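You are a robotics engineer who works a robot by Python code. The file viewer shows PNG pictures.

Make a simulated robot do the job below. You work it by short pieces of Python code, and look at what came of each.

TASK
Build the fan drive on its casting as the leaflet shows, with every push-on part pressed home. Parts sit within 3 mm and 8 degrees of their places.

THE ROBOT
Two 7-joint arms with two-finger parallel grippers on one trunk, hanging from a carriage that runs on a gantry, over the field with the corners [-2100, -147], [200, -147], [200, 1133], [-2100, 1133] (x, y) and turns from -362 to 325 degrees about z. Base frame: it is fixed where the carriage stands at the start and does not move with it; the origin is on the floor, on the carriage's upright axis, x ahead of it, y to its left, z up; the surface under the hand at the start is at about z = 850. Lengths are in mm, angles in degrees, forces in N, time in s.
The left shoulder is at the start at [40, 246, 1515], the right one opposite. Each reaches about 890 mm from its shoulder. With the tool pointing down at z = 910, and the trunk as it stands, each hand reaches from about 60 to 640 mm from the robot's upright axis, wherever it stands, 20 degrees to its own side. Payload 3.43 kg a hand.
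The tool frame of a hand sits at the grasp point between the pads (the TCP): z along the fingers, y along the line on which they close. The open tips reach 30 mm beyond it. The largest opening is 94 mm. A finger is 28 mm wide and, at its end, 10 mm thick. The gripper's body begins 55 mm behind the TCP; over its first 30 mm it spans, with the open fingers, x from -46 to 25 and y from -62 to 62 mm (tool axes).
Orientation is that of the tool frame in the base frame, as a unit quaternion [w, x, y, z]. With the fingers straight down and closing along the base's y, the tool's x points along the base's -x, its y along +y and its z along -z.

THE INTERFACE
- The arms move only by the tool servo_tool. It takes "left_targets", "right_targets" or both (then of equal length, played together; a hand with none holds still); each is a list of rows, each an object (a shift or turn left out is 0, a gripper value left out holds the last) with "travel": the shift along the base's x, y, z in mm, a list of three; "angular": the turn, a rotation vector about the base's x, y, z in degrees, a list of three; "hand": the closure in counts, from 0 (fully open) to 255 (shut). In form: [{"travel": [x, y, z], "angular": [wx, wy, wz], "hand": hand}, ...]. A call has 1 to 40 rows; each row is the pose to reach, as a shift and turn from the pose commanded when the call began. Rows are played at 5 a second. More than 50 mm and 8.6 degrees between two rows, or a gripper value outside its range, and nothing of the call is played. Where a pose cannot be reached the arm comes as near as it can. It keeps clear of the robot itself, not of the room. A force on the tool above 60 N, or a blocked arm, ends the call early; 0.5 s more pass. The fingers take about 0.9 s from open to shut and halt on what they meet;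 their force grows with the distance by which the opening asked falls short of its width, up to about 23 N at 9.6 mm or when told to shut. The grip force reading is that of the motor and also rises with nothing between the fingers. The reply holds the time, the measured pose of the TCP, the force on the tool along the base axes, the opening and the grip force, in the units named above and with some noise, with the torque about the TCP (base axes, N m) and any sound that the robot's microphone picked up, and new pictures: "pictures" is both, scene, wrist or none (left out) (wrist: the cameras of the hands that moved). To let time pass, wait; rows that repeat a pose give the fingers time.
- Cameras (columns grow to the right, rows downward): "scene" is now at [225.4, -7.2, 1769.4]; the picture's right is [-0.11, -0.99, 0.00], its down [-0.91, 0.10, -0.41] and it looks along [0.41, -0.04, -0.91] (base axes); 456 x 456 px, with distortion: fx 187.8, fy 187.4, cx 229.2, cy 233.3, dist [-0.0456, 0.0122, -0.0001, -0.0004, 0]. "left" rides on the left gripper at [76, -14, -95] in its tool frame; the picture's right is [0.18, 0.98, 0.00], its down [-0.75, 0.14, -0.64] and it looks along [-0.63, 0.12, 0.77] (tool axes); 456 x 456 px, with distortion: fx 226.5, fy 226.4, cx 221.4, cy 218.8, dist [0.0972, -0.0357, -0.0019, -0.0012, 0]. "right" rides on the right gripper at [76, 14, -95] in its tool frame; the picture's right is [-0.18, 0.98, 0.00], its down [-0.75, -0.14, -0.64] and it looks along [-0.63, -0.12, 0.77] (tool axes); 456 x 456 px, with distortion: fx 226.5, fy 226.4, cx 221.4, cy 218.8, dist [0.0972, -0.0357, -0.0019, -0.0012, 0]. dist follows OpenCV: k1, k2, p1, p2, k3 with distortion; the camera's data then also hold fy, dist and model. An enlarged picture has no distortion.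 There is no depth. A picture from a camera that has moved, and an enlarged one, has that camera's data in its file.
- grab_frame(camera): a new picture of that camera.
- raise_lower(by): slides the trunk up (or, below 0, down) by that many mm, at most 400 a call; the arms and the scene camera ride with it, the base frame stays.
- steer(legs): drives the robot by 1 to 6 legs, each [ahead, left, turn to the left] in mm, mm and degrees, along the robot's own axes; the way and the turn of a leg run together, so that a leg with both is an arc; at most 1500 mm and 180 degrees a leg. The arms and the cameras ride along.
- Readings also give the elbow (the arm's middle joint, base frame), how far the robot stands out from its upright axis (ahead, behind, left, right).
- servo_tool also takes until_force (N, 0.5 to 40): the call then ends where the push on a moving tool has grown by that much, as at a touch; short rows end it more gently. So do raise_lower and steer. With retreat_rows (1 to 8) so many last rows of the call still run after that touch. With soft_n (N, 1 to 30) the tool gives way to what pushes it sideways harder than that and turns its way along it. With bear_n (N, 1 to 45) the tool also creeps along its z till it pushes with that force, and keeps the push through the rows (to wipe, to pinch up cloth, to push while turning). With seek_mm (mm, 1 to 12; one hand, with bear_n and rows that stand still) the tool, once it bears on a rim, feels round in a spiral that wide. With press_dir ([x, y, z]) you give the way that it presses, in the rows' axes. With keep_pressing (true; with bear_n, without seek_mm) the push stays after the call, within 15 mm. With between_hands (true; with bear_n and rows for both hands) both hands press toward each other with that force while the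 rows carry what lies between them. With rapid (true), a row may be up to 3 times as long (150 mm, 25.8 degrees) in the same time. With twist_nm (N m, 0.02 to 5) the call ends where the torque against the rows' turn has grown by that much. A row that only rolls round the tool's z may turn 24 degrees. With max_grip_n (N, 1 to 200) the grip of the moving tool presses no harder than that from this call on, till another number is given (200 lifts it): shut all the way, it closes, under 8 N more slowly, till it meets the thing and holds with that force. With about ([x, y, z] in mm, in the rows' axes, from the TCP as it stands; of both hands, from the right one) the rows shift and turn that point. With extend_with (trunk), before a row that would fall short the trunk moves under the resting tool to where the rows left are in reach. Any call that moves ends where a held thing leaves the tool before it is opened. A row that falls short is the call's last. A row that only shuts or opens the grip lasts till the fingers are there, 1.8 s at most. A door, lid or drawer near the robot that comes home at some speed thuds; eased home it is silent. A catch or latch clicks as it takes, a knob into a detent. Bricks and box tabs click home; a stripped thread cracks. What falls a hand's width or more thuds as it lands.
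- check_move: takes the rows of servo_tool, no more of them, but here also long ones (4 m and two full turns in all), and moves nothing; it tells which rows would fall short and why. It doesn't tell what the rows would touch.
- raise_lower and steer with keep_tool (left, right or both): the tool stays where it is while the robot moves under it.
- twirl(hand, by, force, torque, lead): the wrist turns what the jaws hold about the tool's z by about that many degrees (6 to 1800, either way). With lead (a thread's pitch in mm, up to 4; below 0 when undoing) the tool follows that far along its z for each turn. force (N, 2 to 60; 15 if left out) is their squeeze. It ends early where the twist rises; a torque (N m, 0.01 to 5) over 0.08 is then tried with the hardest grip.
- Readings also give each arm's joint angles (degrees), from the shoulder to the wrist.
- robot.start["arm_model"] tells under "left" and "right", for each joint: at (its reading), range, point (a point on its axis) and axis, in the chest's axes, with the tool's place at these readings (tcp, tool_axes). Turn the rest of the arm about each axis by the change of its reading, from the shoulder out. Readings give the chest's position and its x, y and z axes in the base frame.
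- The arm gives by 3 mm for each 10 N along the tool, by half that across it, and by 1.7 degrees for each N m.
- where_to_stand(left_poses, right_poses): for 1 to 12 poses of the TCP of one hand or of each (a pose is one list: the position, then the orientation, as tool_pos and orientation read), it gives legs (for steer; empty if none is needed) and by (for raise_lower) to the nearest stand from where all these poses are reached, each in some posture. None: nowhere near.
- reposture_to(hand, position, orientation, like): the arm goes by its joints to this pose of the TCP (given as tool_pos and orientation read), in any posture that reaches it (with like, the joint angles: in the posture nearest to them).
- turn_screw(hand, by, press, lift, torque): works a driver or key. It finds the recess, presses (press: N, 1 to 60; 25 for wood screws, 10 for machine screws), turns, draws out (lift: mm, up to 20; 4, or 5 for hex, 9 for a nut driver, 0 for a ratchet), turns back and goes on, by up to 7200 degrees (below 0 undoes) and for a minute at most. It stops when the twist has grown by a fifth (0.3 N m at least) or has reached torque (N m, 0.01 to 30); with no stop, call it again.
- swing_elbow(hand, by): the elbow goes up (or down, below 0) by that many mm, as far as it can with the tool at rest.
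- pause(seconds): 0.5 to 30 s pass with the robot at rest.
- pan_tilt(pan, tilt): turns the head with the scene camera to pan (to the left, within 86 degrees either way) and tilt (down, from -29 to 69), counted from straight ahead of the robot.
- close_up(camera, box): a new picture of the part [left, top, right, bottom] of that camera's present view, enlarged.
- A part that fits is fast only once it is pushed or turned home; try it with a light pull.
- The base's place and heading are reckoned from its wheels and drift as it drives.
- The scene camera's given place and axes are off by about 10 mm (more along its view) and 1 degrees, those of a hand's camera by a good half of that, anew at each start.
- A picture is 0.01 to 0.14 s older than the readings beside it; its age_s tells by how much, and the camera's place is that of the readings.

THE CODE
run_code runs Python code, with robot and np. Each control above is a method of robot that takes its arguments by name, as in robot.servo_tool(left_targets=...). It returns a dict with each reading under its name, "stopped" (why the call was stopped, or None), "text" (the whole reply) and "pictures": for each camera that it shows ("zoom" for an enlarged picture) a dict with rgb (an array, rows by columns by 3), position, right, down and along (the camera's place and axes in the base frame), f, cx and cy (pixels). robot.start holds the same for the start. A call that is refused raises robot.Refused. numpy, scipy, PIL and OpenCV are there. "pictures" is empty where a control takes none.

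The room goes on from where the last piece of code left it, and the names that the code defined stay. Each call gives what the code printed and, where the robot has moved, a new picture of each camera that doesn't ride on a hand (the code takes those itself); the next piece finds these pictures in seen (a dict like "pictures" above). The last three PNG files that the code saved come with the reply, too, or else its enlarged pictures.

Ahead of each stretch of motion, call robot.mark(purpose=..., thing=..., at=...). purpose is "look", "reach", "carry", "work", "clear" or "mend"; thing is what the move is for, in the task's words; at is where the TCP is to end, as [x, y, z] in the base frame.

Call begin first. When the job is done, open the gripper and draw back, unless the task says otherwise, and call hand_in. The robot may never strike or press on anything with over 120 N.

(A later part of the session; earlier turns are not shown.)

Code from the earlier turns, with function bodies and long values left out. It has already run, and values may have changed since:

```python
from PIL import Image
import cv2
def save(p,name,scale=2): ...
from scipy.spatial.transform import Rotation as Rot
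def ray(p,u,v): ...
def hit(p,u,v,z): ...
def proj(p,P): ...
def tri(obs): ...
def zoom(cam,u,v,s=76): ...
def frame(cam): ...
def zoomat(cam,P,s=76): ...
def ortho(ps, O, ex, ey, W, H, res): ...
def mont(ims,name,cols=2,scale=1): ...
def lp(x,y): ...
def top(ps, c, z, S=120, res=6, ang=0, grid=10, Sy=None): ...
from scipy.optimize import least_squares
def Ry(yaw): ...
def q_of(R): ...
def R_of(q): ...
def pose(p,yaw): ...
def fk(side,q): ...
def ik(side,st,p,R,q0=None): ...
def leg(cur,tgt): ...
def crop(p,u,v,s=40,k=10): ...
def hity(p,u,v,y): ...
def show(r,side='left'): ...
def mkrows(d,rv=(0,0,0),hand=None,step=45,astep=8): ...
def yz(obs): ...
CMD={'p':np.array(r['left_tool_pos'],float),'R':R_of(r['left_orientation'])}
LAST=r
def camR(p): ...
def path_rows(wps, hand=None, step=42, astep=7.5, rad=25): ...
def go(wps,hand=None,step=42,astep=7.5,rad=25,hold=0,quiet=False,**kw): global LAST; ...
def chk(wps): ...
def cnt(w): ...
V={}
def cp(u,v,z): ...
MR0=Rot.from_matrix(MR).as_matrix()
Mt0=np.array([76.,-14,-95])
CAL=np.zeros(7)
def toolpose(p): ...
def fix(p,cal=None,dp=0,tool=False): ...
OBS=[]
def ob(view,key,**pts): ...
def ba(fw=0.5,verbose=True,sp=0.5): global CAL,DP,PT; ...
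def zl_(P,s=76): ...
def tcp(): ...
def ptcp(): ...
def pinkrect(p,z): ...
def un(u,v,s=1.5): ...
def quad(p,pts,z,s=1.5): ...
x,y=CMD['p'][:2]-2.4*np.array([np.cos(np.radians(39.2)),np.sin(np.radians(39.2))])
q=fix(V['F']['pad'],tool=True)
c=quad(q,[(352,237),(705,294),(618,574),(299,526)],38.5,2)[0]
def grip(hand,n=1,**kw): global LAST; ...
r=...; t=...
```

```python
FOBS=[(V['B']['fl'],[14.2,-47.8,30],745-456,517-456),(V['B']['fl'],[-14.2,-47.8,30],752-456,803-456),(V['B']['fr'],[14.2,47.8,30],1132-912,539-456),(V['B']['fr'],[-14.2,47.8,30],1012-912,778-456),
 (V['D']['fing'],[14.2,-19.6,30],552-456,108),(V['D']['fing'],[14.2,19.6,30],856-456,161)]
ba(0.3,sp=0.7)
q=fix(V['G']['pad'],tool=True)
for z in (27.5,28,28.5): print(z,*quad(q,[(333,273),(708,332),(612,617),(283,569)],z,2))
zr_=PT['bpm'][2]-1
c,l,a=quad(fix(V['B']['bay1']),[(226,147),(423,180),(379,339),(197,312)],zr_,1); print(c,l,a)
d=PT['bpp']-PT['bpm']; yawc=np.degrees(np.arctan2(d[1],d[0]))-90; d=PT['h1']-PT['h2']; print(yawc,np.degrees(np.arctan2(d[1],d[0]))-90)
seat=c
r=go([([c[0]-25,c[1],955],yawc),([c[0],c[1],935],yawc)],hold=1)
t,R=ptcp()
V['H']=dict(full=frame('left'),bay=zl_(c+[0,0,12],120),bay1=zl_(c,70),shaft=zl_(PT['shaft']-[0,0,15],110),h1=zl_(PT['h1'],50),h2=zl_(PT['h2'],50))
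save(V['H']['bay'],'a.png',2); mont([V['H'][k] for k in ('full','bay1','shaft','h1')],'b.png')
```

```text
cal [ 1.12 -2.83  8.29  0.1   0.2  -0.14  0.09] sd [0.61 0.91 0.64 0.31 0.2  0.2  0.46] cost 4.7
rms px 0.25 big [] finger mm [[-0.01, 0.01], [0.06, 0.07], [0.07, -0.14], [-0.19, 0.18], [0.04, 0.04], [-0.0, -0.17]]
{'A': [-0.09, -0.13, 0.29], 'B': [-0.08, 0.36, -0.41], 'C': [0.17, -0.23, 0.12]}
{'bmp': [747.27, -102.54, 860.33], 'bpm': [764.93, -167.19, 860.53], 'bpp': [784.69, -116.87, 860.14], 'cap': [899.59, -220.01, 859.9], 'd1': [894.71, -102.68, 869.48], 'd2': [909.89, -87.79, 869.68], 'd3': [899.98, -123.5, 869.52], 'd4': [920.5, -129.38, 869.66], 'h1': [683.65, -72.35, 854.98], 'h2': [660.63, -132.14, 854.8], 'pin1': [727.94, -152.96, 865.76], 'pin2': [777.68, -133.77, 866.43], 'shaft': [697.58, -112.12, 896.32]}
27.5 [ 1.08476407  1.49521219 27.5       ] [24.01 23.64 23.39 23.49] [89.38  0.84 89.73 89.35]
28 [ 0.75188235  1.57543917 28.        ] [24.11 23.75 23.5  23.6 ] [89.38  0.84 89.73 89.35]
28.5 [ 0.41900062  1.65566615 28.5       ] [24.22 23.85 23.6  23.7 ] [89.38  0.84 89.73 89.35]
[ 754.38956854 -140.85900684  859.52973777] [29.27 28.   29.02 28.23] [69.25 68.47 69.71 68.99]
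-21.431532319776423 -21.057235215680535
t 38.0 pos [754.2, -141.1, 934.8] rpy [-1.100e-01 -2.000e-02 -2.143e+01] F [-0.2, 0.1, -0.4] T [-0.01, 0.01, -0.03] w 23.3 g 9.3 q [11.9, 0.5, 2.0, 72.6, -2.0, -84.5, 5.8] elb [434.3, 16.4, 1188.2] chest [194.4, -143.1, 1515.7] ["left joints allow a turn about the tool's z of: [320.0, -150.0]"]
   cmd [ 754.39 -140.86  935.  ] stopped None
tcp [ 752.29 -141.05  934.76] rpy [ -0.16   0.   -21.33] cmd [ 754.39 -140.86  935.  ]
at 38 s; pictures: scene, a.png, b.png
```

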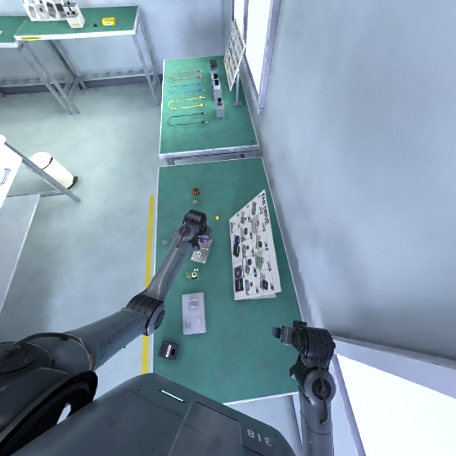

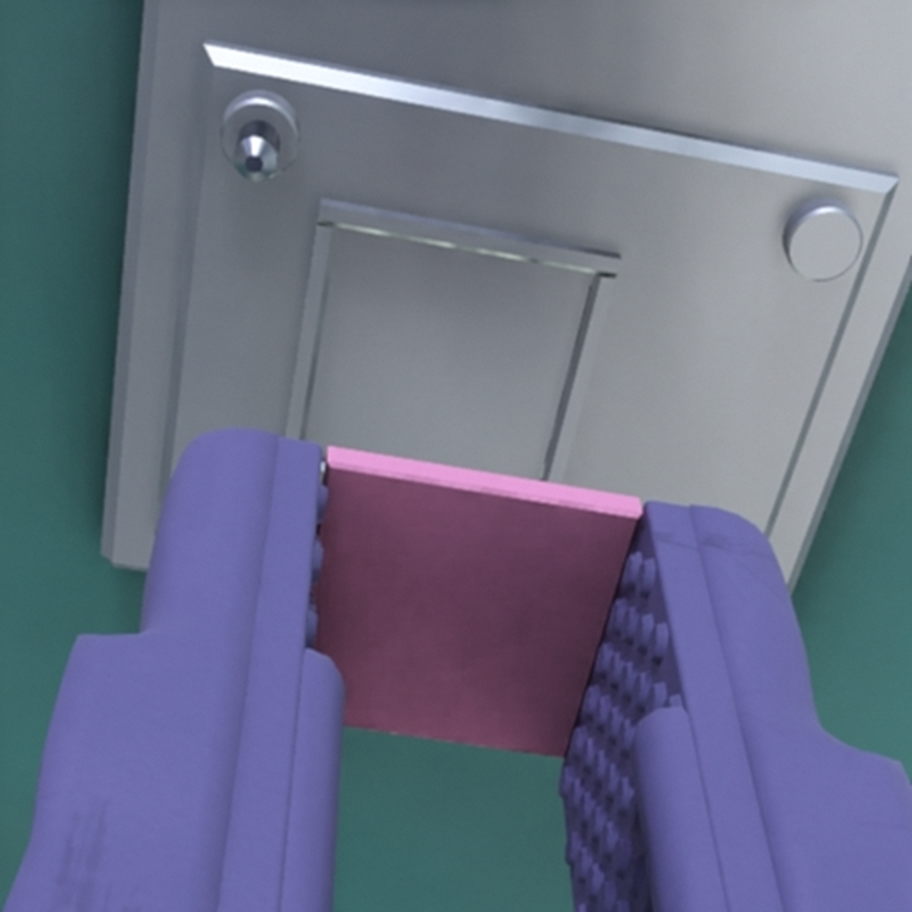

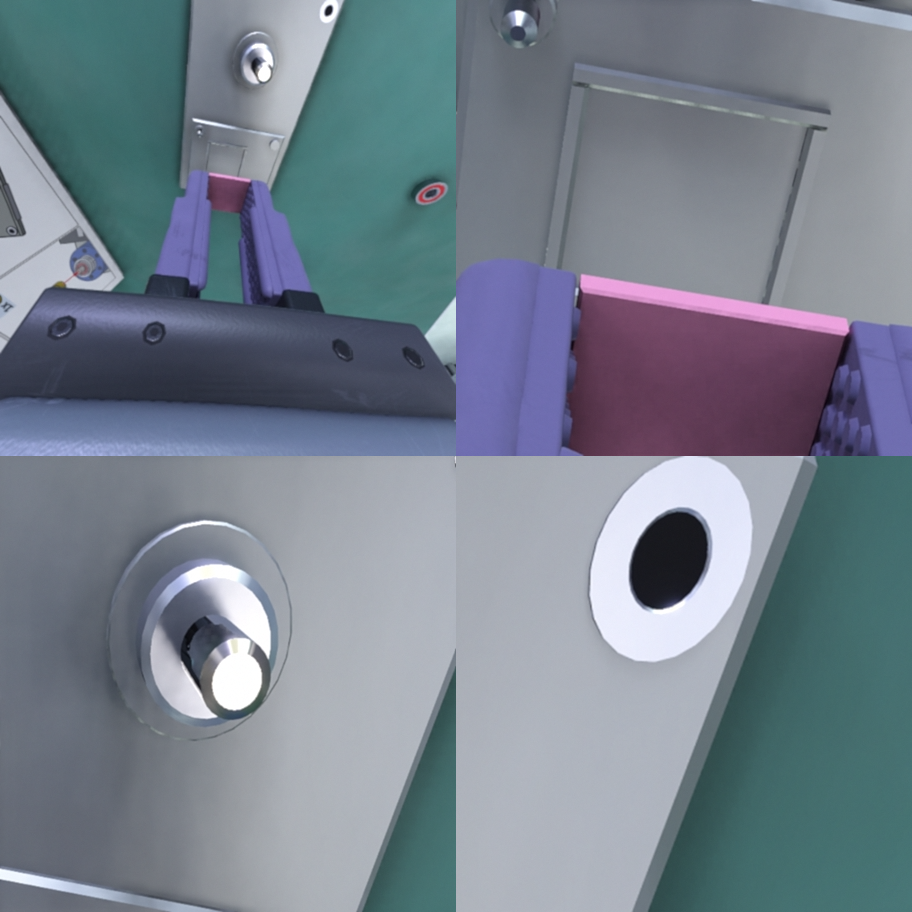

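```python
def ob2(view,key,s,**pts):
    for n,(u,v) in pts.items(): OBS.append((view,key,n,*un(u,v,s)))
ob('H','bay1',pin1=(517,33)); ob2('H','bay',2,bmp=(825,243)); ob('H','shaft',shaft=(237,681.5)); ob('H','h1',h1=(669,560.5))
TP={'A':[828.1,-237.9,1125.1],'B':[715.6,-135,984.7],'C':[560.2,-90.2,959.7],'H':[754.3,-141,934.9]}
def model(m):
    a,b,c,s,h,k,zb,zp,zs,zh=m
    return dict(bpm=[a,-b,zb],bpp=[a,b,zb],bmp=[-a,b,zb],pin1=[-a,-b,zp],pin2=[a,c,zp],shaft=[-s,0,zs],h1=[-h,k,zh],h2=[-h,-k,zh])
def place(P,ps): 
    return Rot.from_euler('z',ps[2],degrees=True).apply(P)+[ps[0],ps[1],ps[3] if len(ps)>3 else 0]
def fix2(p,cal,d):
    t,R=toolpose(p); R=Rot.from_rotvec(d[3:],degrees=True).as_matrix()@R
    Rc=R@Rot.from_rotvec(cal[3:6],degrees=True).as_matrix()@MR0
    q=dict(p); q['position']=d[:3]+R@(Mt0+cal[:3]); q['right'],q['down'],q['along']=Rc.T; q['f']=p['f']*(1+cal[6]/100); return q
CM=np.array([20,27,9,64,91,32,860.3,866,896.3,855]); CP=np.array([756.1,-134.9,-21.3])
def ba2():
    global CAL,CM,CP,VP
    views=sorted(TP); free=['d1','d2','d3','d4','cap']; use=[o for o in OBS if o[0] in TP]; keys=sorted({(o[0],o[1]) for o in use})
    T0=np.array([0.8*np.array(TP[v])+0.2*toolpose(next(V[v][o[1]] for o in use if o[0]==v))[0] for v in views])
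    def res(x,split=False):
        cal=x[:7]; m=model(x[7:17]); ps=x[17:20]; X=x[20:35].reshape(-1,3); d=x[35:].reshape(-1,6)
        W={n:place(v,ps) for n,v in m.items()}; W.update(zip(free,X))
        cams={k:fix2(V[k[0]][k[1]],cal,d[views.index(k[0])]) for k in keys}
        out=[(proj(cams[o[:2]],W[o[2]])-o[3:5])/max(1,cams[o[:2]]['f']/1500)/0.6 for o in use]
        fo=[]
        for p,P,u,v in FOBS:
            q=fix(p,cal,tool=True); fo.append((proj(q,P)-[u,v])/q['f']*145/0.3)
        if split: return out,fo
        return np.r_[np.ravel(out),np.ravel(fo),cal[:3]/6,cal[3:6]/0.6,cal[6]/0.5,((d[:,:3]-T0)/[.5,.5,.3]).ravel(),d[:,3:].ravel()/0.07,(X[:4,2]-X[:4,2].mean())/0.03]
    s=least_squares(res,np.r_[CAL,CM,CP,np.ravel([PT[n] for n in free]),np.c_[T0,np.zeros((len(views),3))].ravel()])
    CAL=s.x[:7];CM=s.x[7:17];CP=s.x[17:20]; VP=dict(zip(views,s.x[35:].reshape(-1,6)))
    sd=np.sqrt(np.diag(np.linalg.inv(s.jac.T@s.jac))); o,fo=res(s.x,True)
    print('cal',CAL.round(2),sd[:7].round(2),'cost',round(s.cost,1),'rms',np.sqrt(np.mean(np.square(o)))*.6); print('model',CM.round(2),'pose',CP.round(2))
    for v,t0 in zip(views,T0): print(v,(VP[v][:3]-t0).round(2),VP[v][3:].round(2))
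np.set_printoptions(suppress=True,linewidth=200)
ba2()
pH=fix2(V['H']['bay'],CAL,VP['H']); pB=[fix2(V['B'][k],CAL,VP['B']) for k in ('bay1','bay2')]; pC=fix2(V['C']['bay'],CAL,VP['C'])
mont([top(p,CP[:2],CM[6]-1,70,9,CP[2],5,Sy=76) for p in (pH,pB,pC)],'a.png',3)
Image.fromarray(top(fix(V['H']['bay'],tool=True),[0,0],28.2,40,16,0,2)).save('b.png')
```

```text
cal [ 1.04 -3.05  8.27  0.04  0.23 -0.22  0.08] [0.46 0.29 0.48 0.07 0.11 0.12 0.33] cost 27.2 rms 0.4859773168503906
model [ 19.97  27.     8.86  63.06  90.08  31.97 861.2  867.02 897.51 856.03] pose [ 756.11 -135.38  -21.12]
A [-0.08 -0.04  0.05] [0.01 0.04 0.01]
B [-0.46 -0.29 -0.22] [-0.04 -0.07 -0.02]
C [0.16 0.09 0.19] [-0.04  0.01  0.03]
H [ 0.38  0.25 -0.02] [ 0.08  0.03 -0.02]
at 38 s; pictures: a.png, b.png
```

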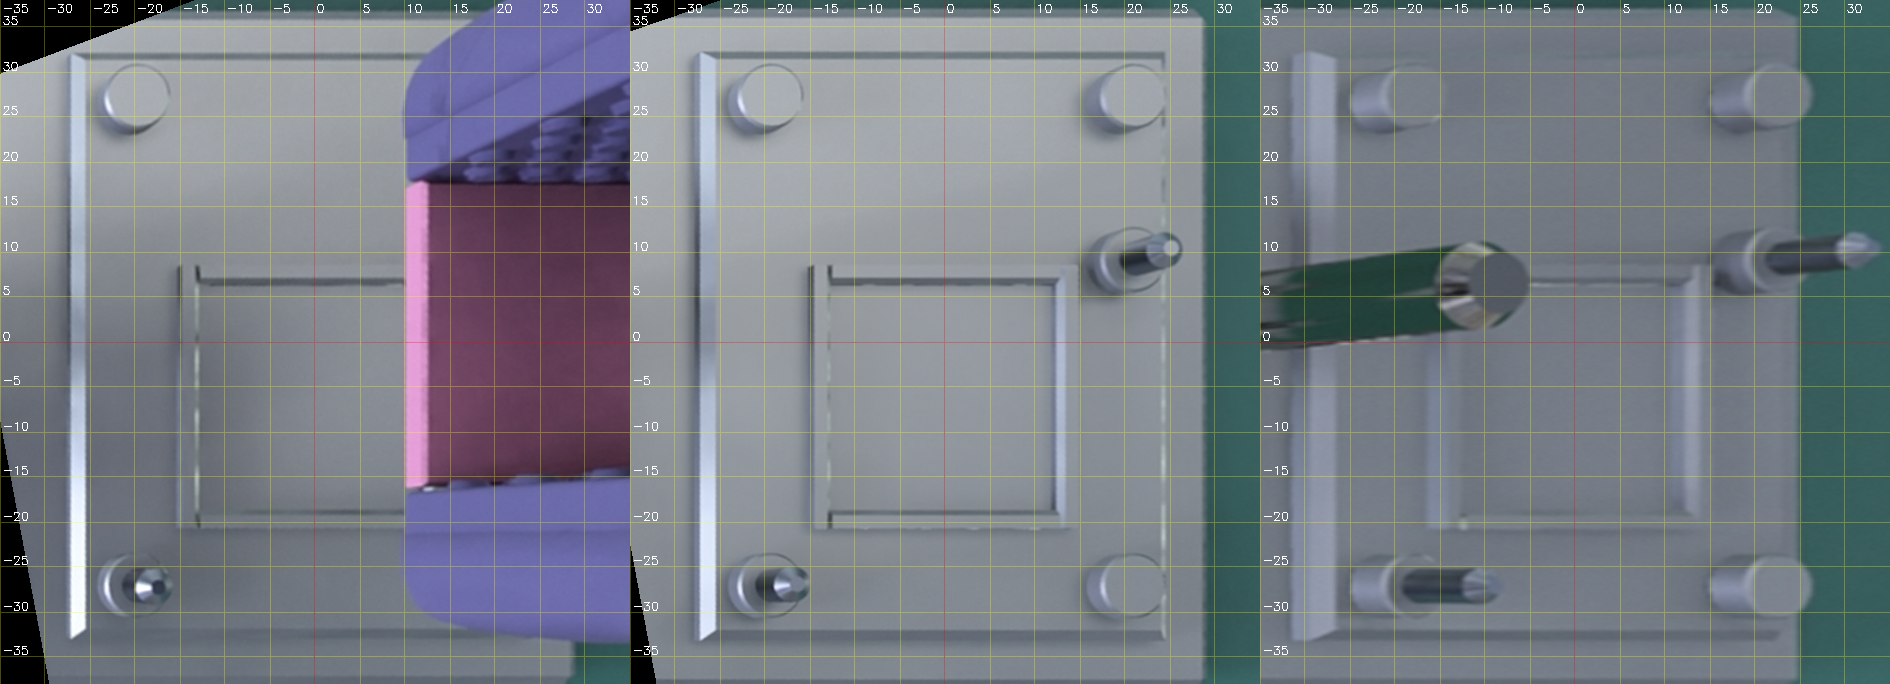

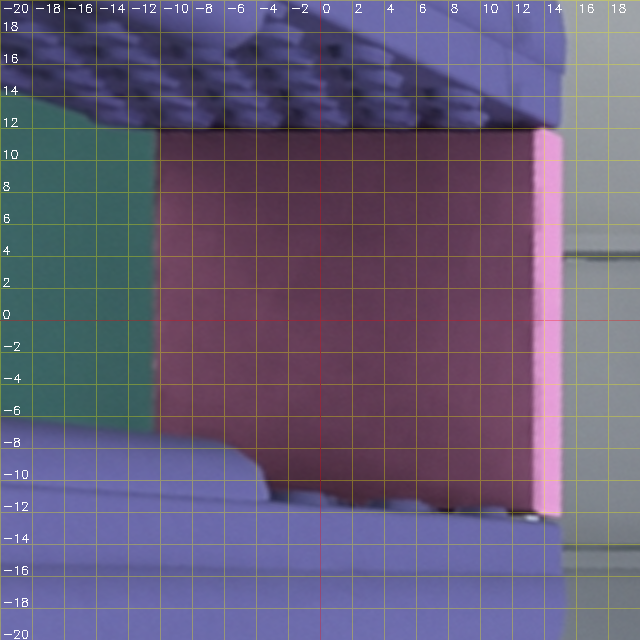

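```python
def C(u,v,z): return place([u,v,z],CP)
def cur(p):
    # camera of the present view, tool position taken from command and reading
    t=0.5*CMD['p']+0.35*np.array(LAST['left_tool_pos'])+0.15*toolpose(p)[0]; t[2]=0.5*(LAST['left_tool_pos'][2]+toolpose(p)[0][2])
    return fix2(p,CAL,np.r_[t,0,0,0])
r=go([(C(1.2,-6,894),CP[2])],step=15,hold=1)
t,R=ptcp()
z=zl_(C(-5,-3,862),140); V['I']=dict(bay=z)
Image.fromarray(top(cur(z),CP[:2],860.2,70,13,CP[2],5,Sy=76)).save('a.png')
```

```text
t 39.1 pos [756.0, -141.9, 893.7] rpy [ -0.23  -0.04 -20.98] F [-0.8, 0.0, -1.0] T [0.02, 0.01, 0.01] w 23.3 g 8.7 q [14.2, 0.6, 1.7, 62.9, -1.5, -77.1, 6.1] elb [445.6, 9.5, 1193.5] chest [194.6, -143.2, 1515.7] ["left joints allow a turn about the tool's z of: [320.0, -130.0]"]
   cmd [ 755.07 -141.41  894.  ] stopped None
tcp [ 753.55 -142.16  893.33] rpy [ -0.18   0.02 -20.94] cmd [ 755.07 -141.41  894.  ]
at 39 s; pictures: scene, a.png
```

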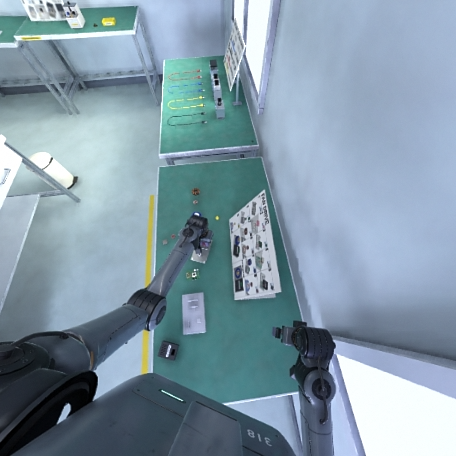

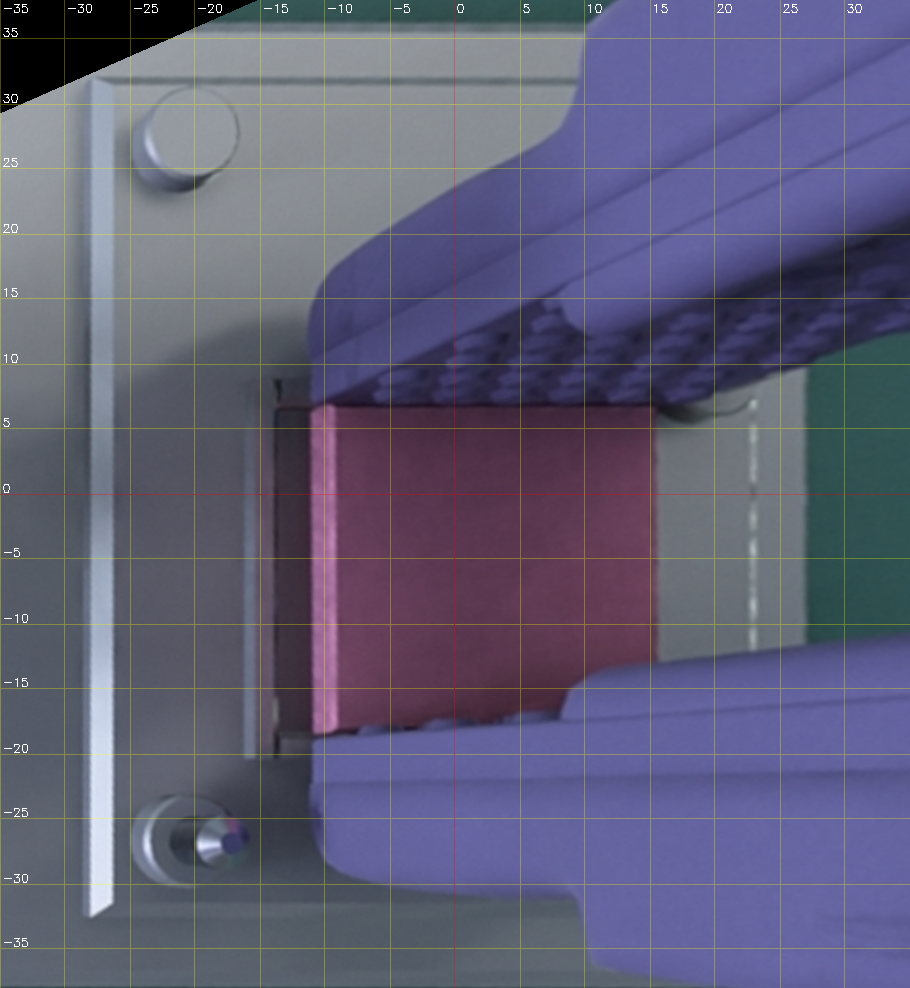

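```python
def dC(du,dv,dz=0): return Rot.from_euler('z',CP[2],degrees=True).apply([du,dv,dz])
def down(z,du=0,dv=0,step=1.2,f=3,dyaw=0,**kw):
    p=CMD['p']+dC(du,dv); R=Rot.from_euler('z',dyaw,degrees=True)*CMD['R']
    w=[([p[0],p[1],z],R)]
    if du or dv or dyaw: w=[(p-[0,0,0.5],R)]+w
    r=go(w,step=step,rad=0.3,hold=1,until_force=f,**kw)
    if r['stopped']: CMD['p']=np.array([p[0],p[1],0.5*(r['left_tool_pos'][2]+tcp()[0][2])]); CMD['R']=R
    return r
r=down(888.5,-0.6,0.5,f=2.5)
t,R=ptcp()
z=zl_(C(-5,-3,862),140)
Image.fromarray(top(cur(z),CP[:2],860.2,70,13,CP[2],5,Sy=76)).save('a.png')
```

```text
t 40.9 pos [754.9, -140.7, 890.3] rpy [ -0.23  -0.04 -20.98] F [0.1, -0.4, -0.1] T [0.0, -0.01, 0.01] w 23.3 g 8.9 q [14.2, 0.6, 1.6, 62.4, -1.5, -76.6, 6.1] elb [445.6, 9.5, 1193.5] chest [194.6, -143.1, 1515.6] ["left joints allow a turn about the tool's z of: [320.0, -130.0]", "stopped in row 7 (left hand): the force on the tool changed by as much as was asked; the commanded pose now lies on the row's line, as far along as the tool got"]
   cmd [ 754.9 -140.7  890.3] stopped stopped in row 7 (left hand): the force on the tool changed by as much as was asked; the commanded pose now lies on the row's line, as far along as the tool got
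tcp [ 755.17 -141.57  889.86] rpy [ -0.13   0.16 -20.93] cmd [ 754.69 -140.73  890.08]
at 41 s; pictures: scene, a.png
```

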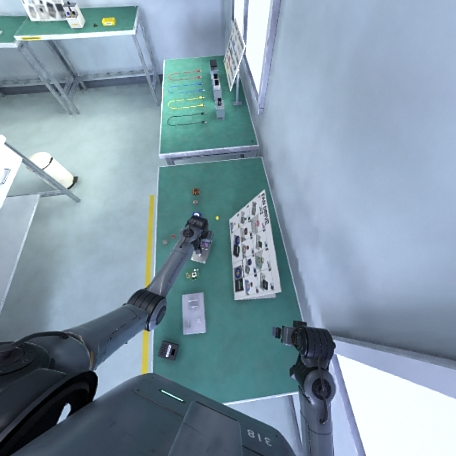

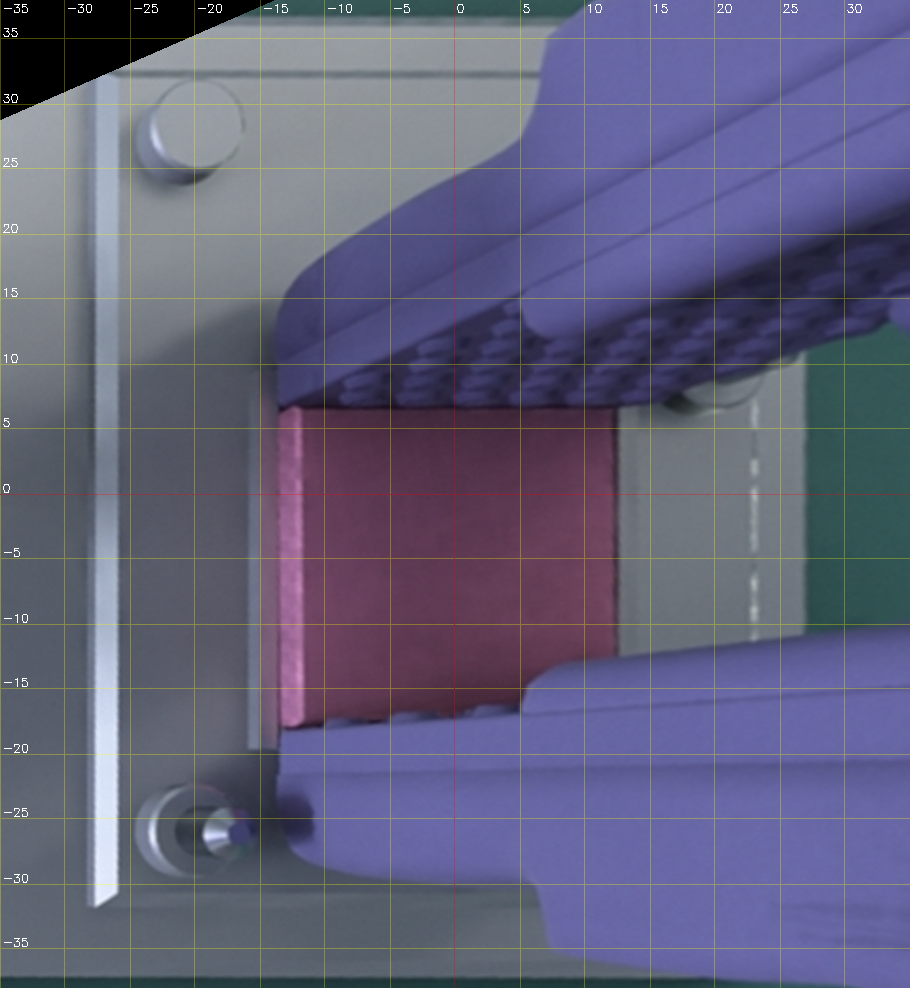

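```python
r=go([(CMD['p']+dC(0.6,0.4,0.1),None)],hold=1)
robot.mark(purpose='clear',thing='thermal pad',at=[745,-135,945])
r=grip(cnt(30))
p=CMD['p'].copy()
r=go([(p+[0,0,40],None),(p+[-15,15,62],-18)],step=30)
z=zl_(C(0,0,860),110)
save(z,'b.png',1)
Image.fromarray(top(cur(z),CP[:2],861.2,70,11,CP[2],5,Sy=76)).save('a.png')
```

```text
t 41.7 pos [756.9, -141.3, 890.2] rpy [ -0.23  -0.04 -20.98] F [0.3, -0.1, -0.2] T [0.01, 0.0, 0.0] w 23.3 g 9.2 q [14.4, 0.6, 1.6, 62.1, -1.5, -76.6, 6.1] elb [447.5, 8.8, 1193.3] chest [194.6, -143.1, 1515.7] ["left joints allow a turn about the tool's z of: [320.0, -130.0]"]
   cmd [ 755.4  -140.57  890.18] stopped None
t 42.4 pos [757.0, -141.2, 890.1] rpy [ -0.23  -0.04 -20.98] F [-0.7, -0.2, 0.4] T [0.04, -0.02, -0.01] w 29.3 g 0.0 q [14.4, 0.6, 1.6, 62.1, -1.5, -76.6, 6.1] elb [447.5, 8.8, 1193.3] chest [194.5, -143.1, 1515.7] ["left joints allow a turn about the tool's z of: [320.0, -130.0]"]
t 43.7 pos [739.6, -126.3, 952.5] rpy [ -0.36   0.06 -17.83] F [0.6, -0.9, -0.2] T [0.0, 0.01, -0.01] w 29.3 g 0.0 q [7.9, 0.1, 3.1, 80.4, -0.7, -88.4, 7.1] elb [412.4, 23.5, 1184.1] chest [194.5, -143.1, 1515.7] ["left joints allow a turn about the tool's z of: [290.0, -170.0]"]
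   cmd [ 740.4  -125.57  952.18] stopped None
at 44 s; pictures: scene, b.png, a.png
```

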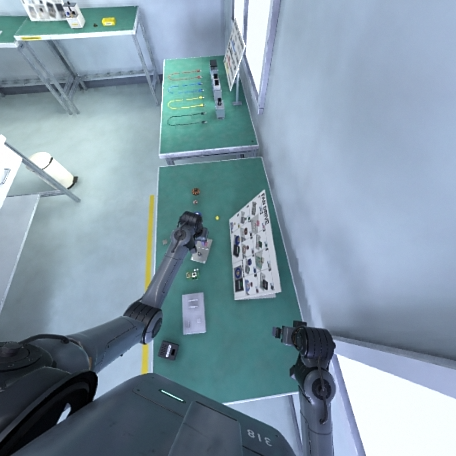

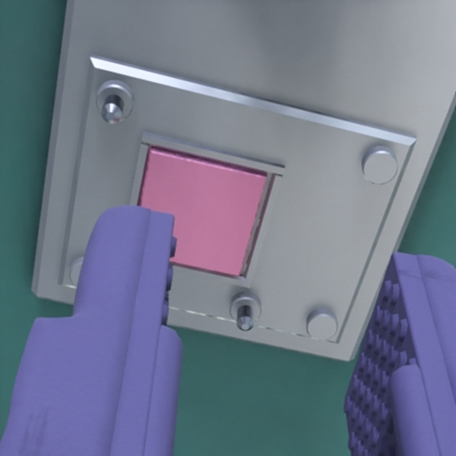

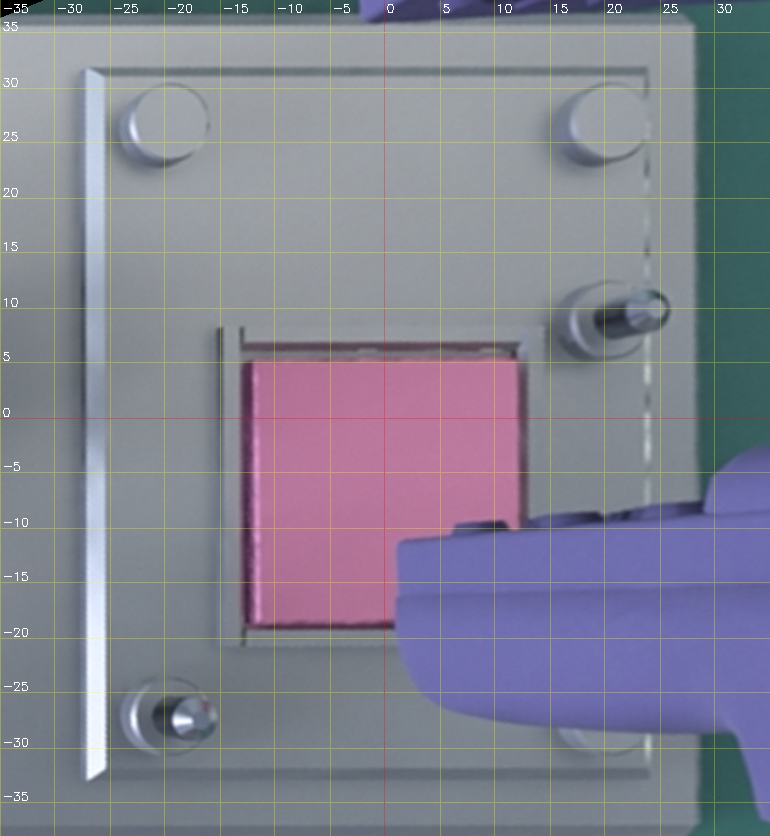

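```python
p1=fix2(V['C']['pcb1'],CAL,VP['C']); p2=fix2(V['C']['pcb2'],CAL,VP['C'])
def rigid(A,B):
    A=np.array(A,float)[:,:2];B=np.array(B,float)[:,:2]; a=A-A.mean(0); b=B-B.mean(0)
    th=np.arctan2((a[:,0]*b[:,1]-a[:,1]*b[:,0]).sum(),(a*b).sum()); R=np.array([[np.cos(th),-np.sin(th)],[np.sin(th),np.cos(th)]])
    t=B.mean(0)-R@A.mean(0); print('  res',(A@R.T+t-B).round(2).tolist(),'scale',round(np.linalg.norm(b)/np.linalg.norm(a),4)); return np.r_[t,np.degrees(th)]
B=[hit(p1,*un(u,v,1),851.6) for u,v in [(755,515),(832,759),(704,784)]]+[hit(p2,*un(u,v,1),851.6) for u,v in [(1017,610),(1051,622)]]
PB=rigid([[-25,32],[25,32],[20,9],[-25,-32],[-20,-27]],B); print(PB)
robot.mark(purpose='reach',thing='circuit board',at=[PB[0],PB[1],880])
r=go([([PB[0]+25,PB[1]-10,952],-2),([PB[0],PB[1],900],PB[2])],hand=cnt(74),hold=1)
z=zl_([PB[0],PB[1],855],150); V['J']=dict(pcb=z)
Image.fromarray(top(cur(z),PB[:2],851.6,70,11,PB[2],5,Sy=80)).save('a.png'); t,R=ptcp()
```

```text
res [[-0.14, 0.3], [0.12, 0.31], [0.14, -0.24], [-0.21, -0.53], [0.09, 0.15]] scale 0.9933
[603.11337723 -72.00971462   1.54011714]
t 45.2 pos [601.5, -72.0, 899.5] rpy [-0.23 -0.23  1.83] F [0.0, 0.2, -0.7] T [0.0, -0.02, 0.01] w 74.4 g 0.2 q [-15.7, -1.9, 0.4, 96.2, 9.1, -80.1, 19.2] elb [285.0, 77.9, 1181.4] chest [194.5, -143.1, 1515.7] ["left joints allow a turn about the tool's z of: [320.0, -80.0]"]
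   cmd [603.11 -72.01 900.  ] stopped None
tcp [601.12 -71.57 899.73] rpy [-0.18 -0.2   1.97] cmd [603.11 -72.01 900.  ]
at 45 s; pictures: scene, a.png
```

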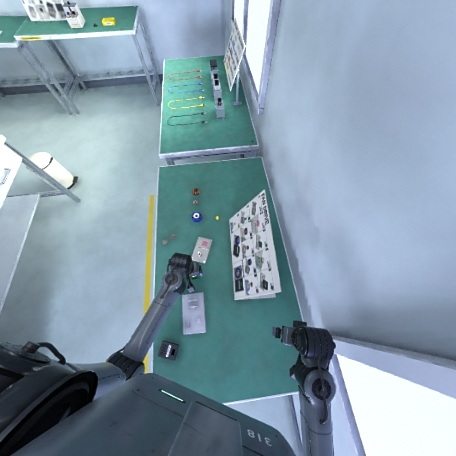

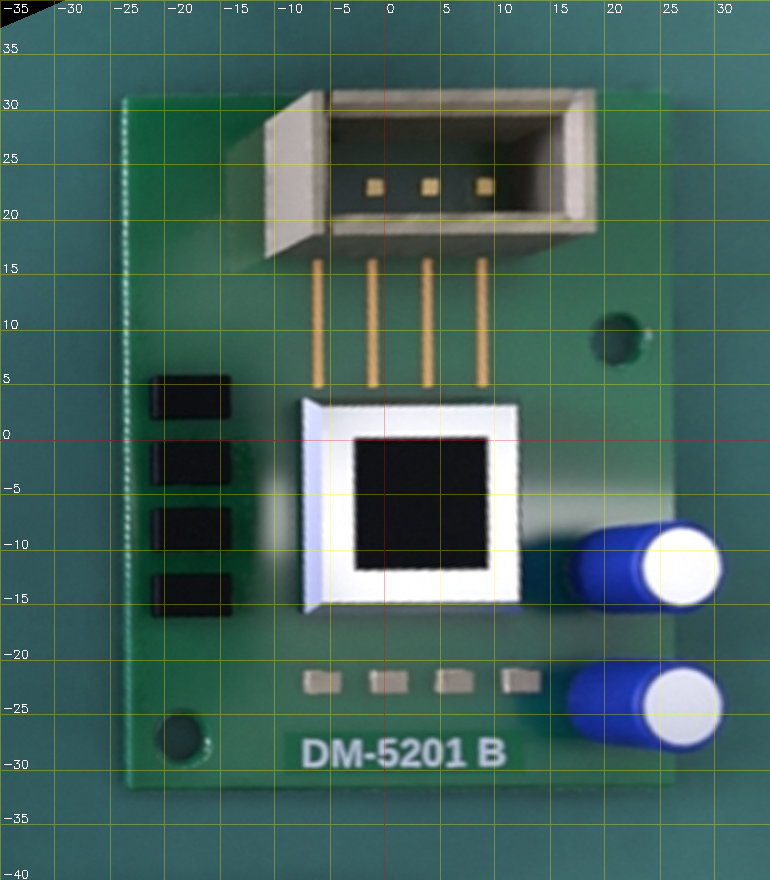

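```python
p=CMD['p']+[0.8,0,0]
r=go([([p[0],p[1],883],None)],step=10,quiet=True)
r=down(878.5,f=2.5)
r=grip(255,max_grip_n=14)
t,R=ptcp(); z0=zl_(t+[0,0,-28],160)
if 58<r['left_width']<65:
    robot.mark(purpose='carry',thing='circuit board',at=C(0,0,891).round().tolist())
    r=go([(CMD['p']+[0,0,45],None),(CMD['p']+[25,-10,70],-3)],step=25)
    t,R=tcp(); z=zl_(t+[0,0,-28],160); V['J']['up']=z
    mont([top(fix(zz,tool=True),[0,0],28.5,64,11,0,5,Sy=76) for zz in (z0,z)],'a.png')
```

```text
t 47.8 pos [604.6, -72.8, 880.9] rpy [-0.23 -0.23  1.83] F [0.6, -1.1, 1.5] T [0.02, -0.06, -0.01] w 74.4 g 0.1 q [-14.3, -2.4, 1.2, 91.8, 8.6, -77.0, 19.0] elb [290.2, 71.9, 1180.3] chest [194.6, -143.1, 1515.6] ["left joints allow a turn about the tool's z of: [350.0, -60.0]", "stopped in row 6 (left hand): the force on the tool changed by as much as was asked; the commanded pose now lies on the row's line, as far along as the tool got"]
   cmd [604.6 -72.8 880.9] stopped stopped in row 6 (left hand): the force on the tool changed by as much as was asked; the commanded pose now lies on the row's line, as far along as the tool got
t 49.0 pos [604.5, -72.7, 881.1] rpy [-0.23 -0.23  1.83] F [0.3, 0.8, 0.2] T [0.01, 0.03, 0.01] w 63.4 g 12.6 q [-14.3, -2.3, 1.2, 91.8, 8.6, -77.1, 19.0] elb [290.2, 71.9, 1180.3] chest [194.5, -143.1, 1515.7] ["left joints allow a turn about the tool's z of: [350.0, -60.0]"]
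tcp [603.66 -72.03 878.95] rpy [-0.3  -0.09  1.94] cmd [603.91 -72.01 879.83]
t 50.4 pos [629.7, -81.6, 950.0] rpy [-0.11 -0.35 -2.75] F [0.1, 0.5, 0.6] T [-0.01, 0.03, -0.02] w 63.3 g 12.9 q [-12.5, -0.2, -0.1, 101.6, 7.8, -88.7, 16.9] elb [305.2, 76.4, 1178.4] chest [194.6, -143.1, 1515.7] ["left joints allow a turn about the tool's z of: [270.0, -220.0]"]
   cmd [628.91 -82.01 949.83] stopped None
at 50 s; pictures: scene, a.png
```

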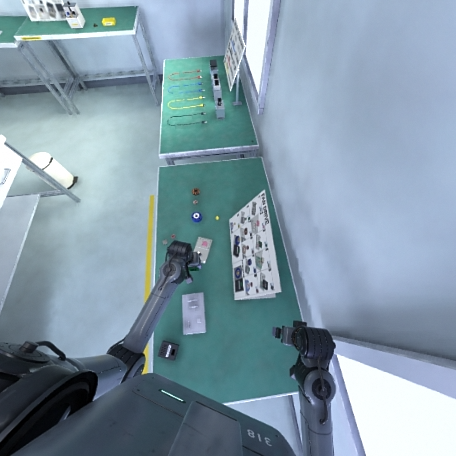

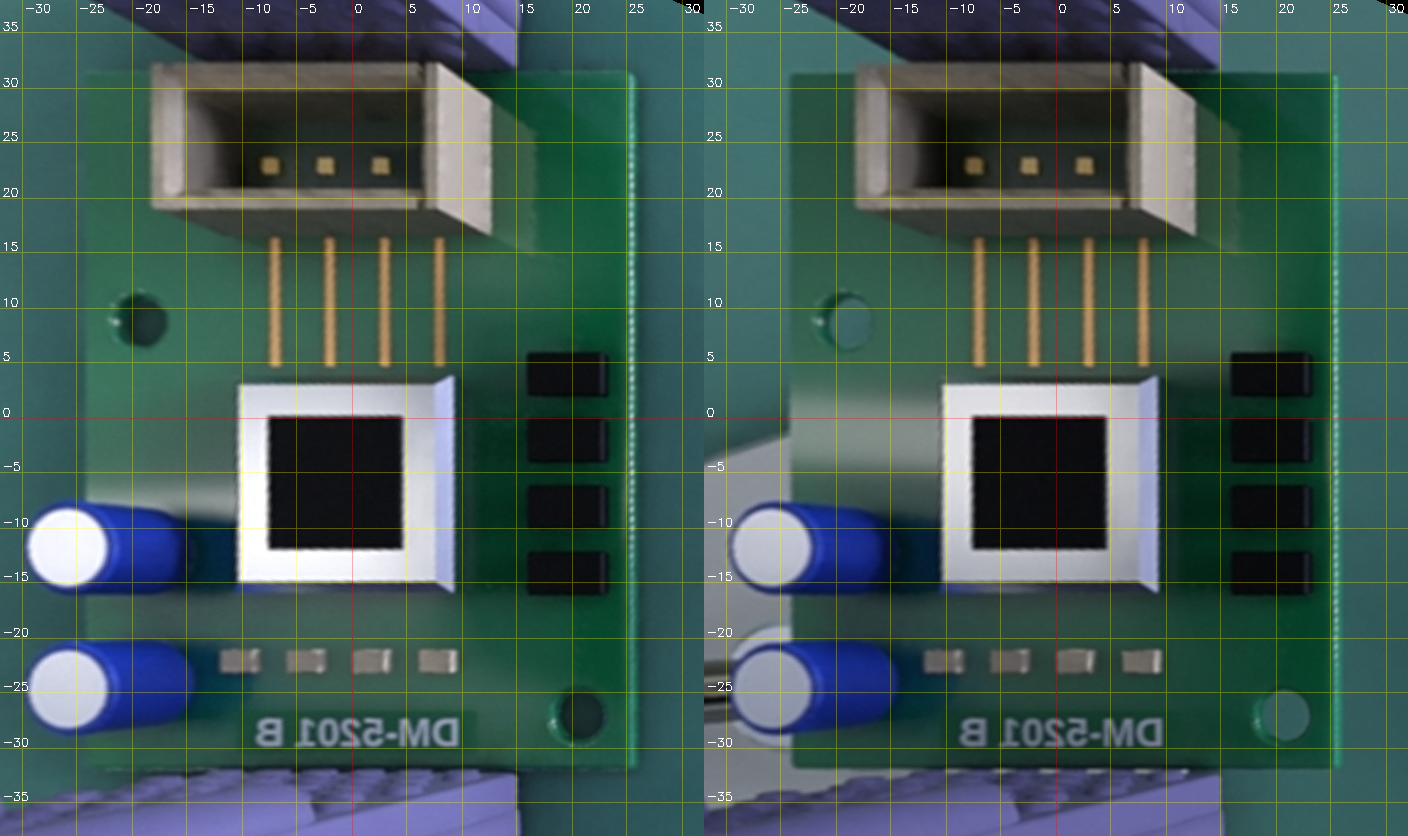

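```python
r=go([(C(-8,0,950),CP[2]),(C(0.4,0.1,920),CP[2]),(C(0.4,0.1,899.5),CP[2])],step=32,hold=1)
t,R=ptcp()
z=zl_(C(-5,0,868),170)
V['K']=dict(bay=z,shaft=zl_(C(-63,0,880),120))
Image.fromarray(top(cur(z),CP[:2],t[2]-28.5,76,11,CP[2],5,Sy=80)).save('a.png'); mont([frame('left'),V['K']['shaft']],'b.png')
```

```text
t 52.2 pos [757.0, -137.5, 899.8] rpy [  0.06  -0.34 -20.73] F [-0.4, -0.6, -0.9] T [-0.01, 0.02, 0.03] w 63.3 g 13.1 q [13.4, 0.7, 2.0, 65.0, -1.1, -78.1, 5.5] elb [442.2, 12.6, 1192.7] chest [194.6, -143.1, 1515.7] ["left joints allow a turn about the tool's z of: [320.0, -130.0]"]
   cmd [ 756.52 -135.44  899.5 ] stopped None
tcp [ 758.12 -136.68  900.27] rpy [  0.08  -0.26 -20.61] cmd [ 756.52 -135.44  899.5 ]
at 52 s; pictures: scene, a.png, b.png
```

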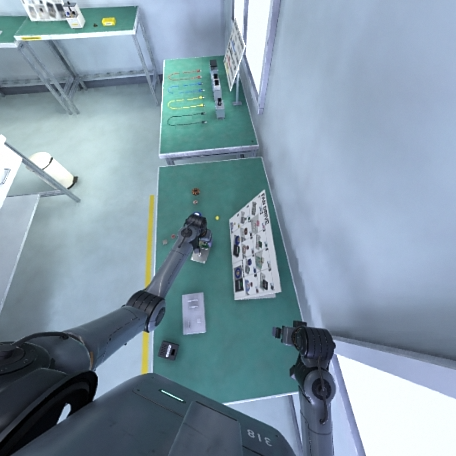

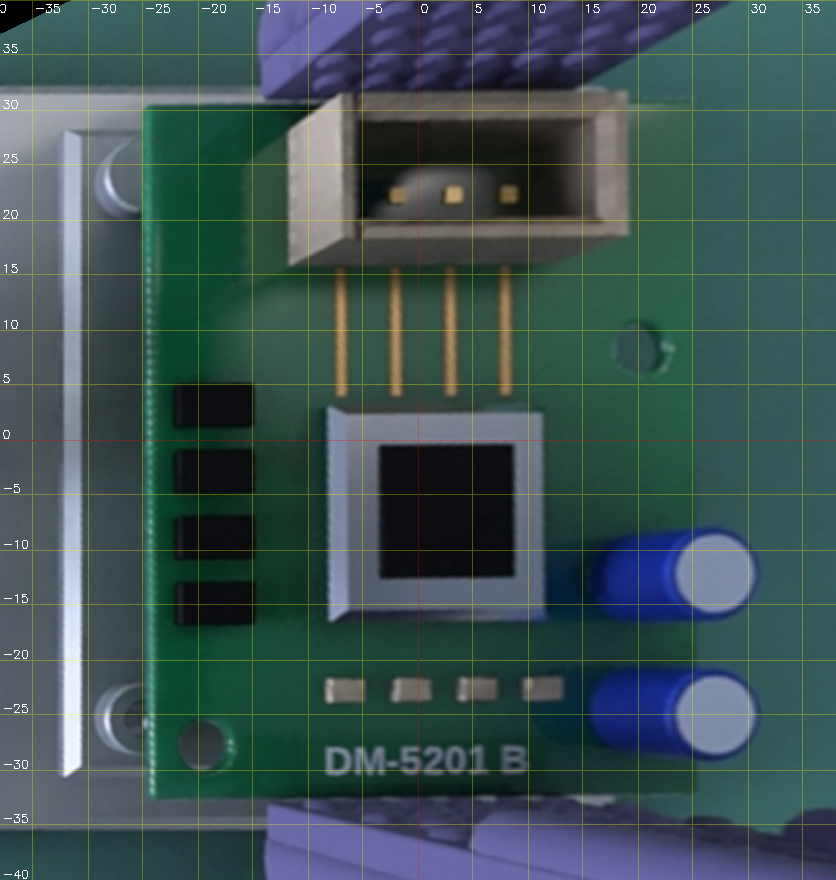

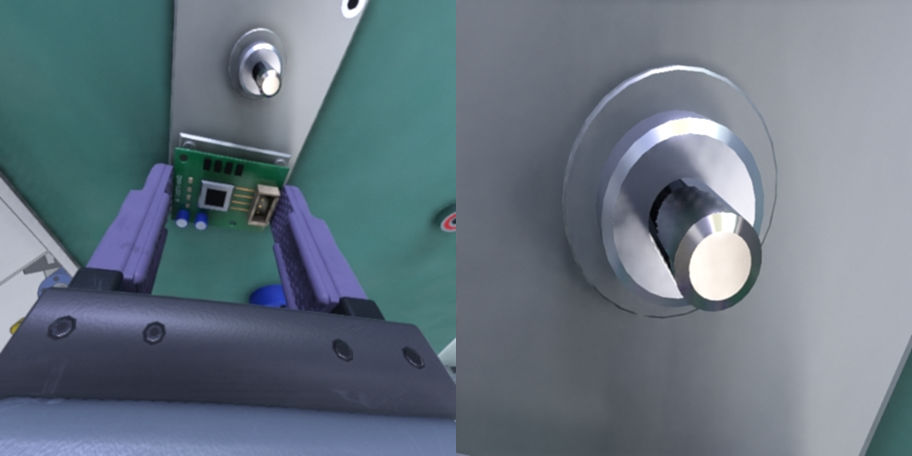

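```python
def toC(P): return Rot.from_euler('z',-CP[2],degrees=True).apply(np.array(P)-[CP[0],CP[1],0])
print('shaft',toC(hit(cur(V['K']['shaft']),720.5-456,266,897.5)).round(2))
def circ(im,S,Sy,res,u,v,rad,col=(255,0,255)):
    cv2.circle(im,(int(((S/2+u)*res-.5)*16),int(((Sy/2-v)*res-.5)*16)),int(rad*res*16),col,1,cv2.LINE_AA,4)
im=top(cur(z),C(-20,0,0)[:2],861.2,30,13,CP[2],2,Sy=70); circ(im,30,70,13,0,27,3.5); circ(im,30,70,13,0,-27,3.5)
Image.fromarray(im).save('a.png')
```

```text
shaft [-63.5    1.03 897.5 ]
at 52 s; pictures: a.png
```

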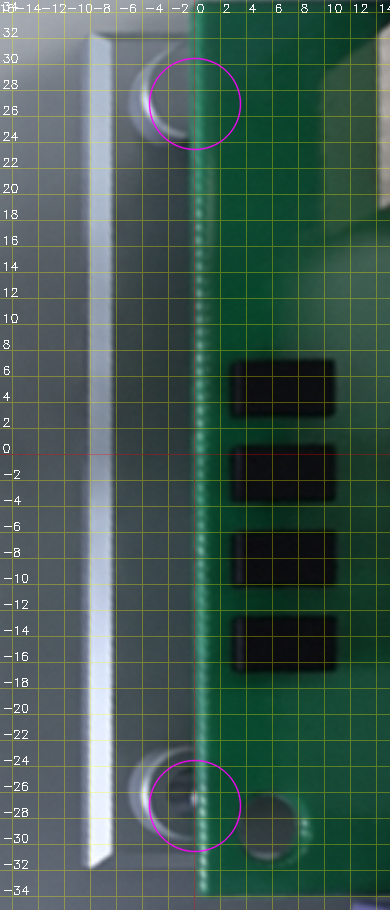

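```python
r=down(889.5,-0.7,1.6,dyaw=-0.3,f=2.5)
t,R=ptcp()
z=zl_(C(-5,0,865),170)
Image.fromarray(top(cur(z),CP[:2],862.8,76,11,CP[2],5,Sy=80)).save('a.png')
```

```text
t 54.9 pos [756.7, -134.6, 892.2] rpy [  0.04  -0.23 -21.2 ] F [0.8, -0.5, 1.5] T [0.01, -0.03, 0.0] w 63.3 g 13.3 q [13.6, 0.9, 2.1, 63.4, -1.4, -76.7, 5.1] elb [441.3, 13.5, 1189.4] chest [194.6, -143.1, 1515.6] ["left joints allow a turn about the tool's z of: [320.0, -130.0]", "stopped in row 11 (left hand): the force on the tool changed by as much as was asked; the commanded pose now lies on the row's line, as far along as the tool got"]
   cmd [ 756.7 -134.6  892.2] stopped stopped in row 11 (left hand): the force on the tool changed by as much as was asked; the commanded pose now lies on the row's line, as far along as the tool got
tcp [ 756.37 -134.32  891.51] rpy [ -0.05  -0.31 -21.22] cmd [ 756.45 -133.69  891.85]
at 55 s; pictures: scene, a.png
```

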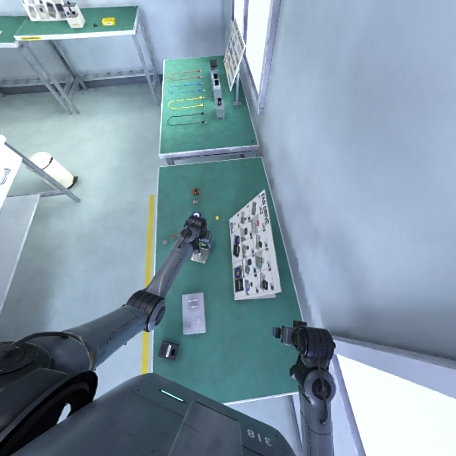

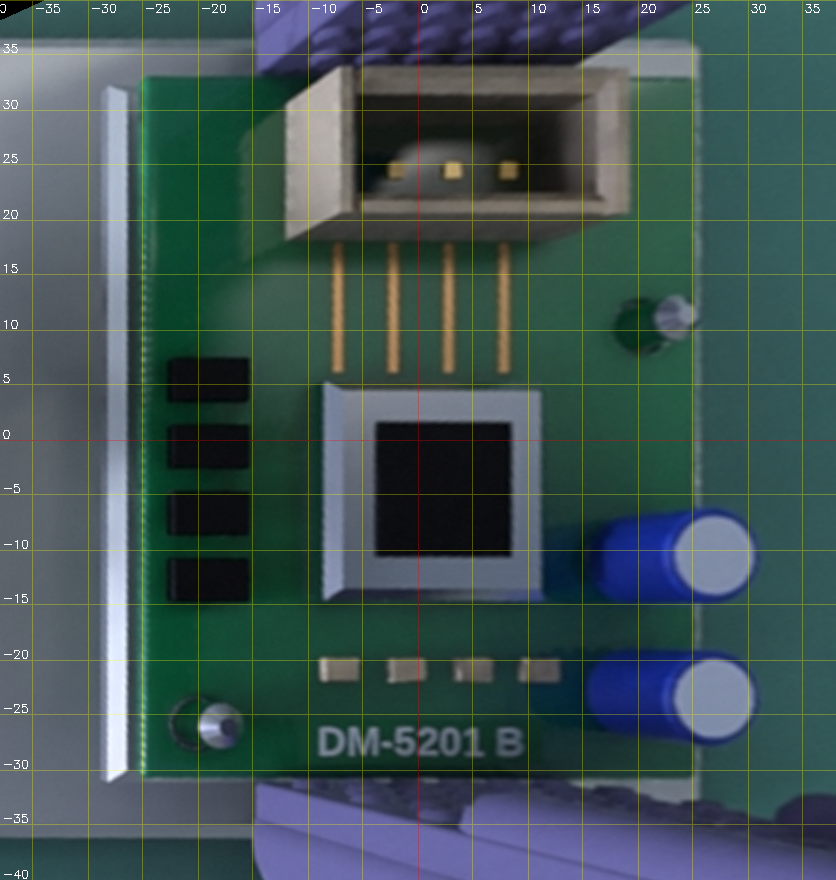

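```python
pc_=fix2(V['B']['can'],CAL,VP['B'])
for zz in (856,857,858): print(quad(pc_,[(163,656),(405,572),(382,741),(157,814)],zz,1), hit(pc_,116,622-456,850).round(1), hit(pc_,163,656-456,zz).round(1))
c,l,a=quad(pc_,[(163,656),(405,572),(382,741),(157,814)],857,1); cany=float(a.mean())
robot.mark(purpose='clear',thing='circuit board',at=C(0,0,935).round().tolist())
r=grip(cnt(70))
p=CMD['p'].copy()
robot.mark(purpose='reach',thing='shield can',at=[c[0],c[1],882])
def go2(wps,hands,**kw):
    # hands: list of (height gained or row index, counts): the fingers change once the tool has risen that much
    global LAST
    step=kw.pop('step',42); hold=kw.pop('hold',1)
    rows,p,R=path_rows(wps,None,step,kw.pop('astep',7.5),kw.pop('rad',25))
    k=next(i for i,x in enumerate(rows) if x['travel'][2]>=hands[0])
    for x in rows[k+1:]: x['hand']=hands[1]
    rows+=[dict(rows[-1])]*hold
    r=robot.servo_tool(left_targets=rows,**kw); LAST=r
    if r['stopped'] or 'out of reach' in r['text']: CMD['p']=np.array(r['left_tool_pos'],float); CMD['R']=R_of(r['left_orientation'])
    else: CMD['p']=p; CMD['R']=R
    show(r); return r
r=go2([(p+[0,0,45],None),([c[0],c[1]-15,935],cany),([c[0],c[1],900],cany)],(20,cnt(34)))
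z=zl_([c[0],c[1],858],100); V['L']=dict(can=z); t,R=ptcp(); CAN=np.r_[c[:2],cany]
Image.fromarray(top(cur(z),c[:2],857,44,16,cany,2)).save('a.png'); save(zoomat('scene',C(-20,0,860),36),'b.png',1)
```

```text
(array([792.11141153,  66.38564595, 856.        ]), array([22.71, 22.81, 22.35, 22.65]), array([15.46, 15.47, 15.05, 16.4 ])) [782.8  50.6 850. ] [784.2  52.3 856. ]
(array([791.3880651 ,  65.50383679, 857.        ]), array([22.61, 22.7 , 22.24, 22.55]), array([15.46, 15.47, 15.05, 16.4 ])) [782.8  50.6 850. ] [783.5  51.5 857. ]
(array([790.66471868,  64.62202763, 858.        ]), array([22.5 , 22.59, 22.14, 22.44]), array([15.46, 15.47, 15.05, 16.4 ])) [782.8  50.6 850. ] [782.8  50.7 858. ]
t 55.7 pos [756.7, -134.6, 892.1] rpy [  0.04  -0.23 -21.2 ] F [-0.4, -0.2, 0.4] T [0.01, 0.02, 0.01] w 70.3 g 0.0 q [13.6, 0.9, 2.1, 63.4, -1.4, -76.7, 5.1] elb [441.7, 11.1, 1193.0] chest [194.5, -143.1, 1515.7] ["left joints allow a turn about the tool's z of: [320.0, -130.0]"]
t 58.0 pos [790.6, 64.4, 900.2] rpy [-0.45  0.06 15.98] F [-0.8, -0.1, 0.2] T [0.0, 0.0, 0.0] w 35.5 g 0.0 q [11.0, 4.6, 28.4, 67.0, 4.7, -78.7, 9.8] elb [441.1, 50.1, 1190.0] chest [194.5, -143.1, 1515.7] ["left joints allow a turn about the tool's z of: [340.0, -300.0]"]
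tcp [788.83  64.32 898.69] rpy [-0.32  0.03 15.95] cmd [791.39  65.5  900.  ]
at 58 s; pictures: scene, a.png, b.png
```

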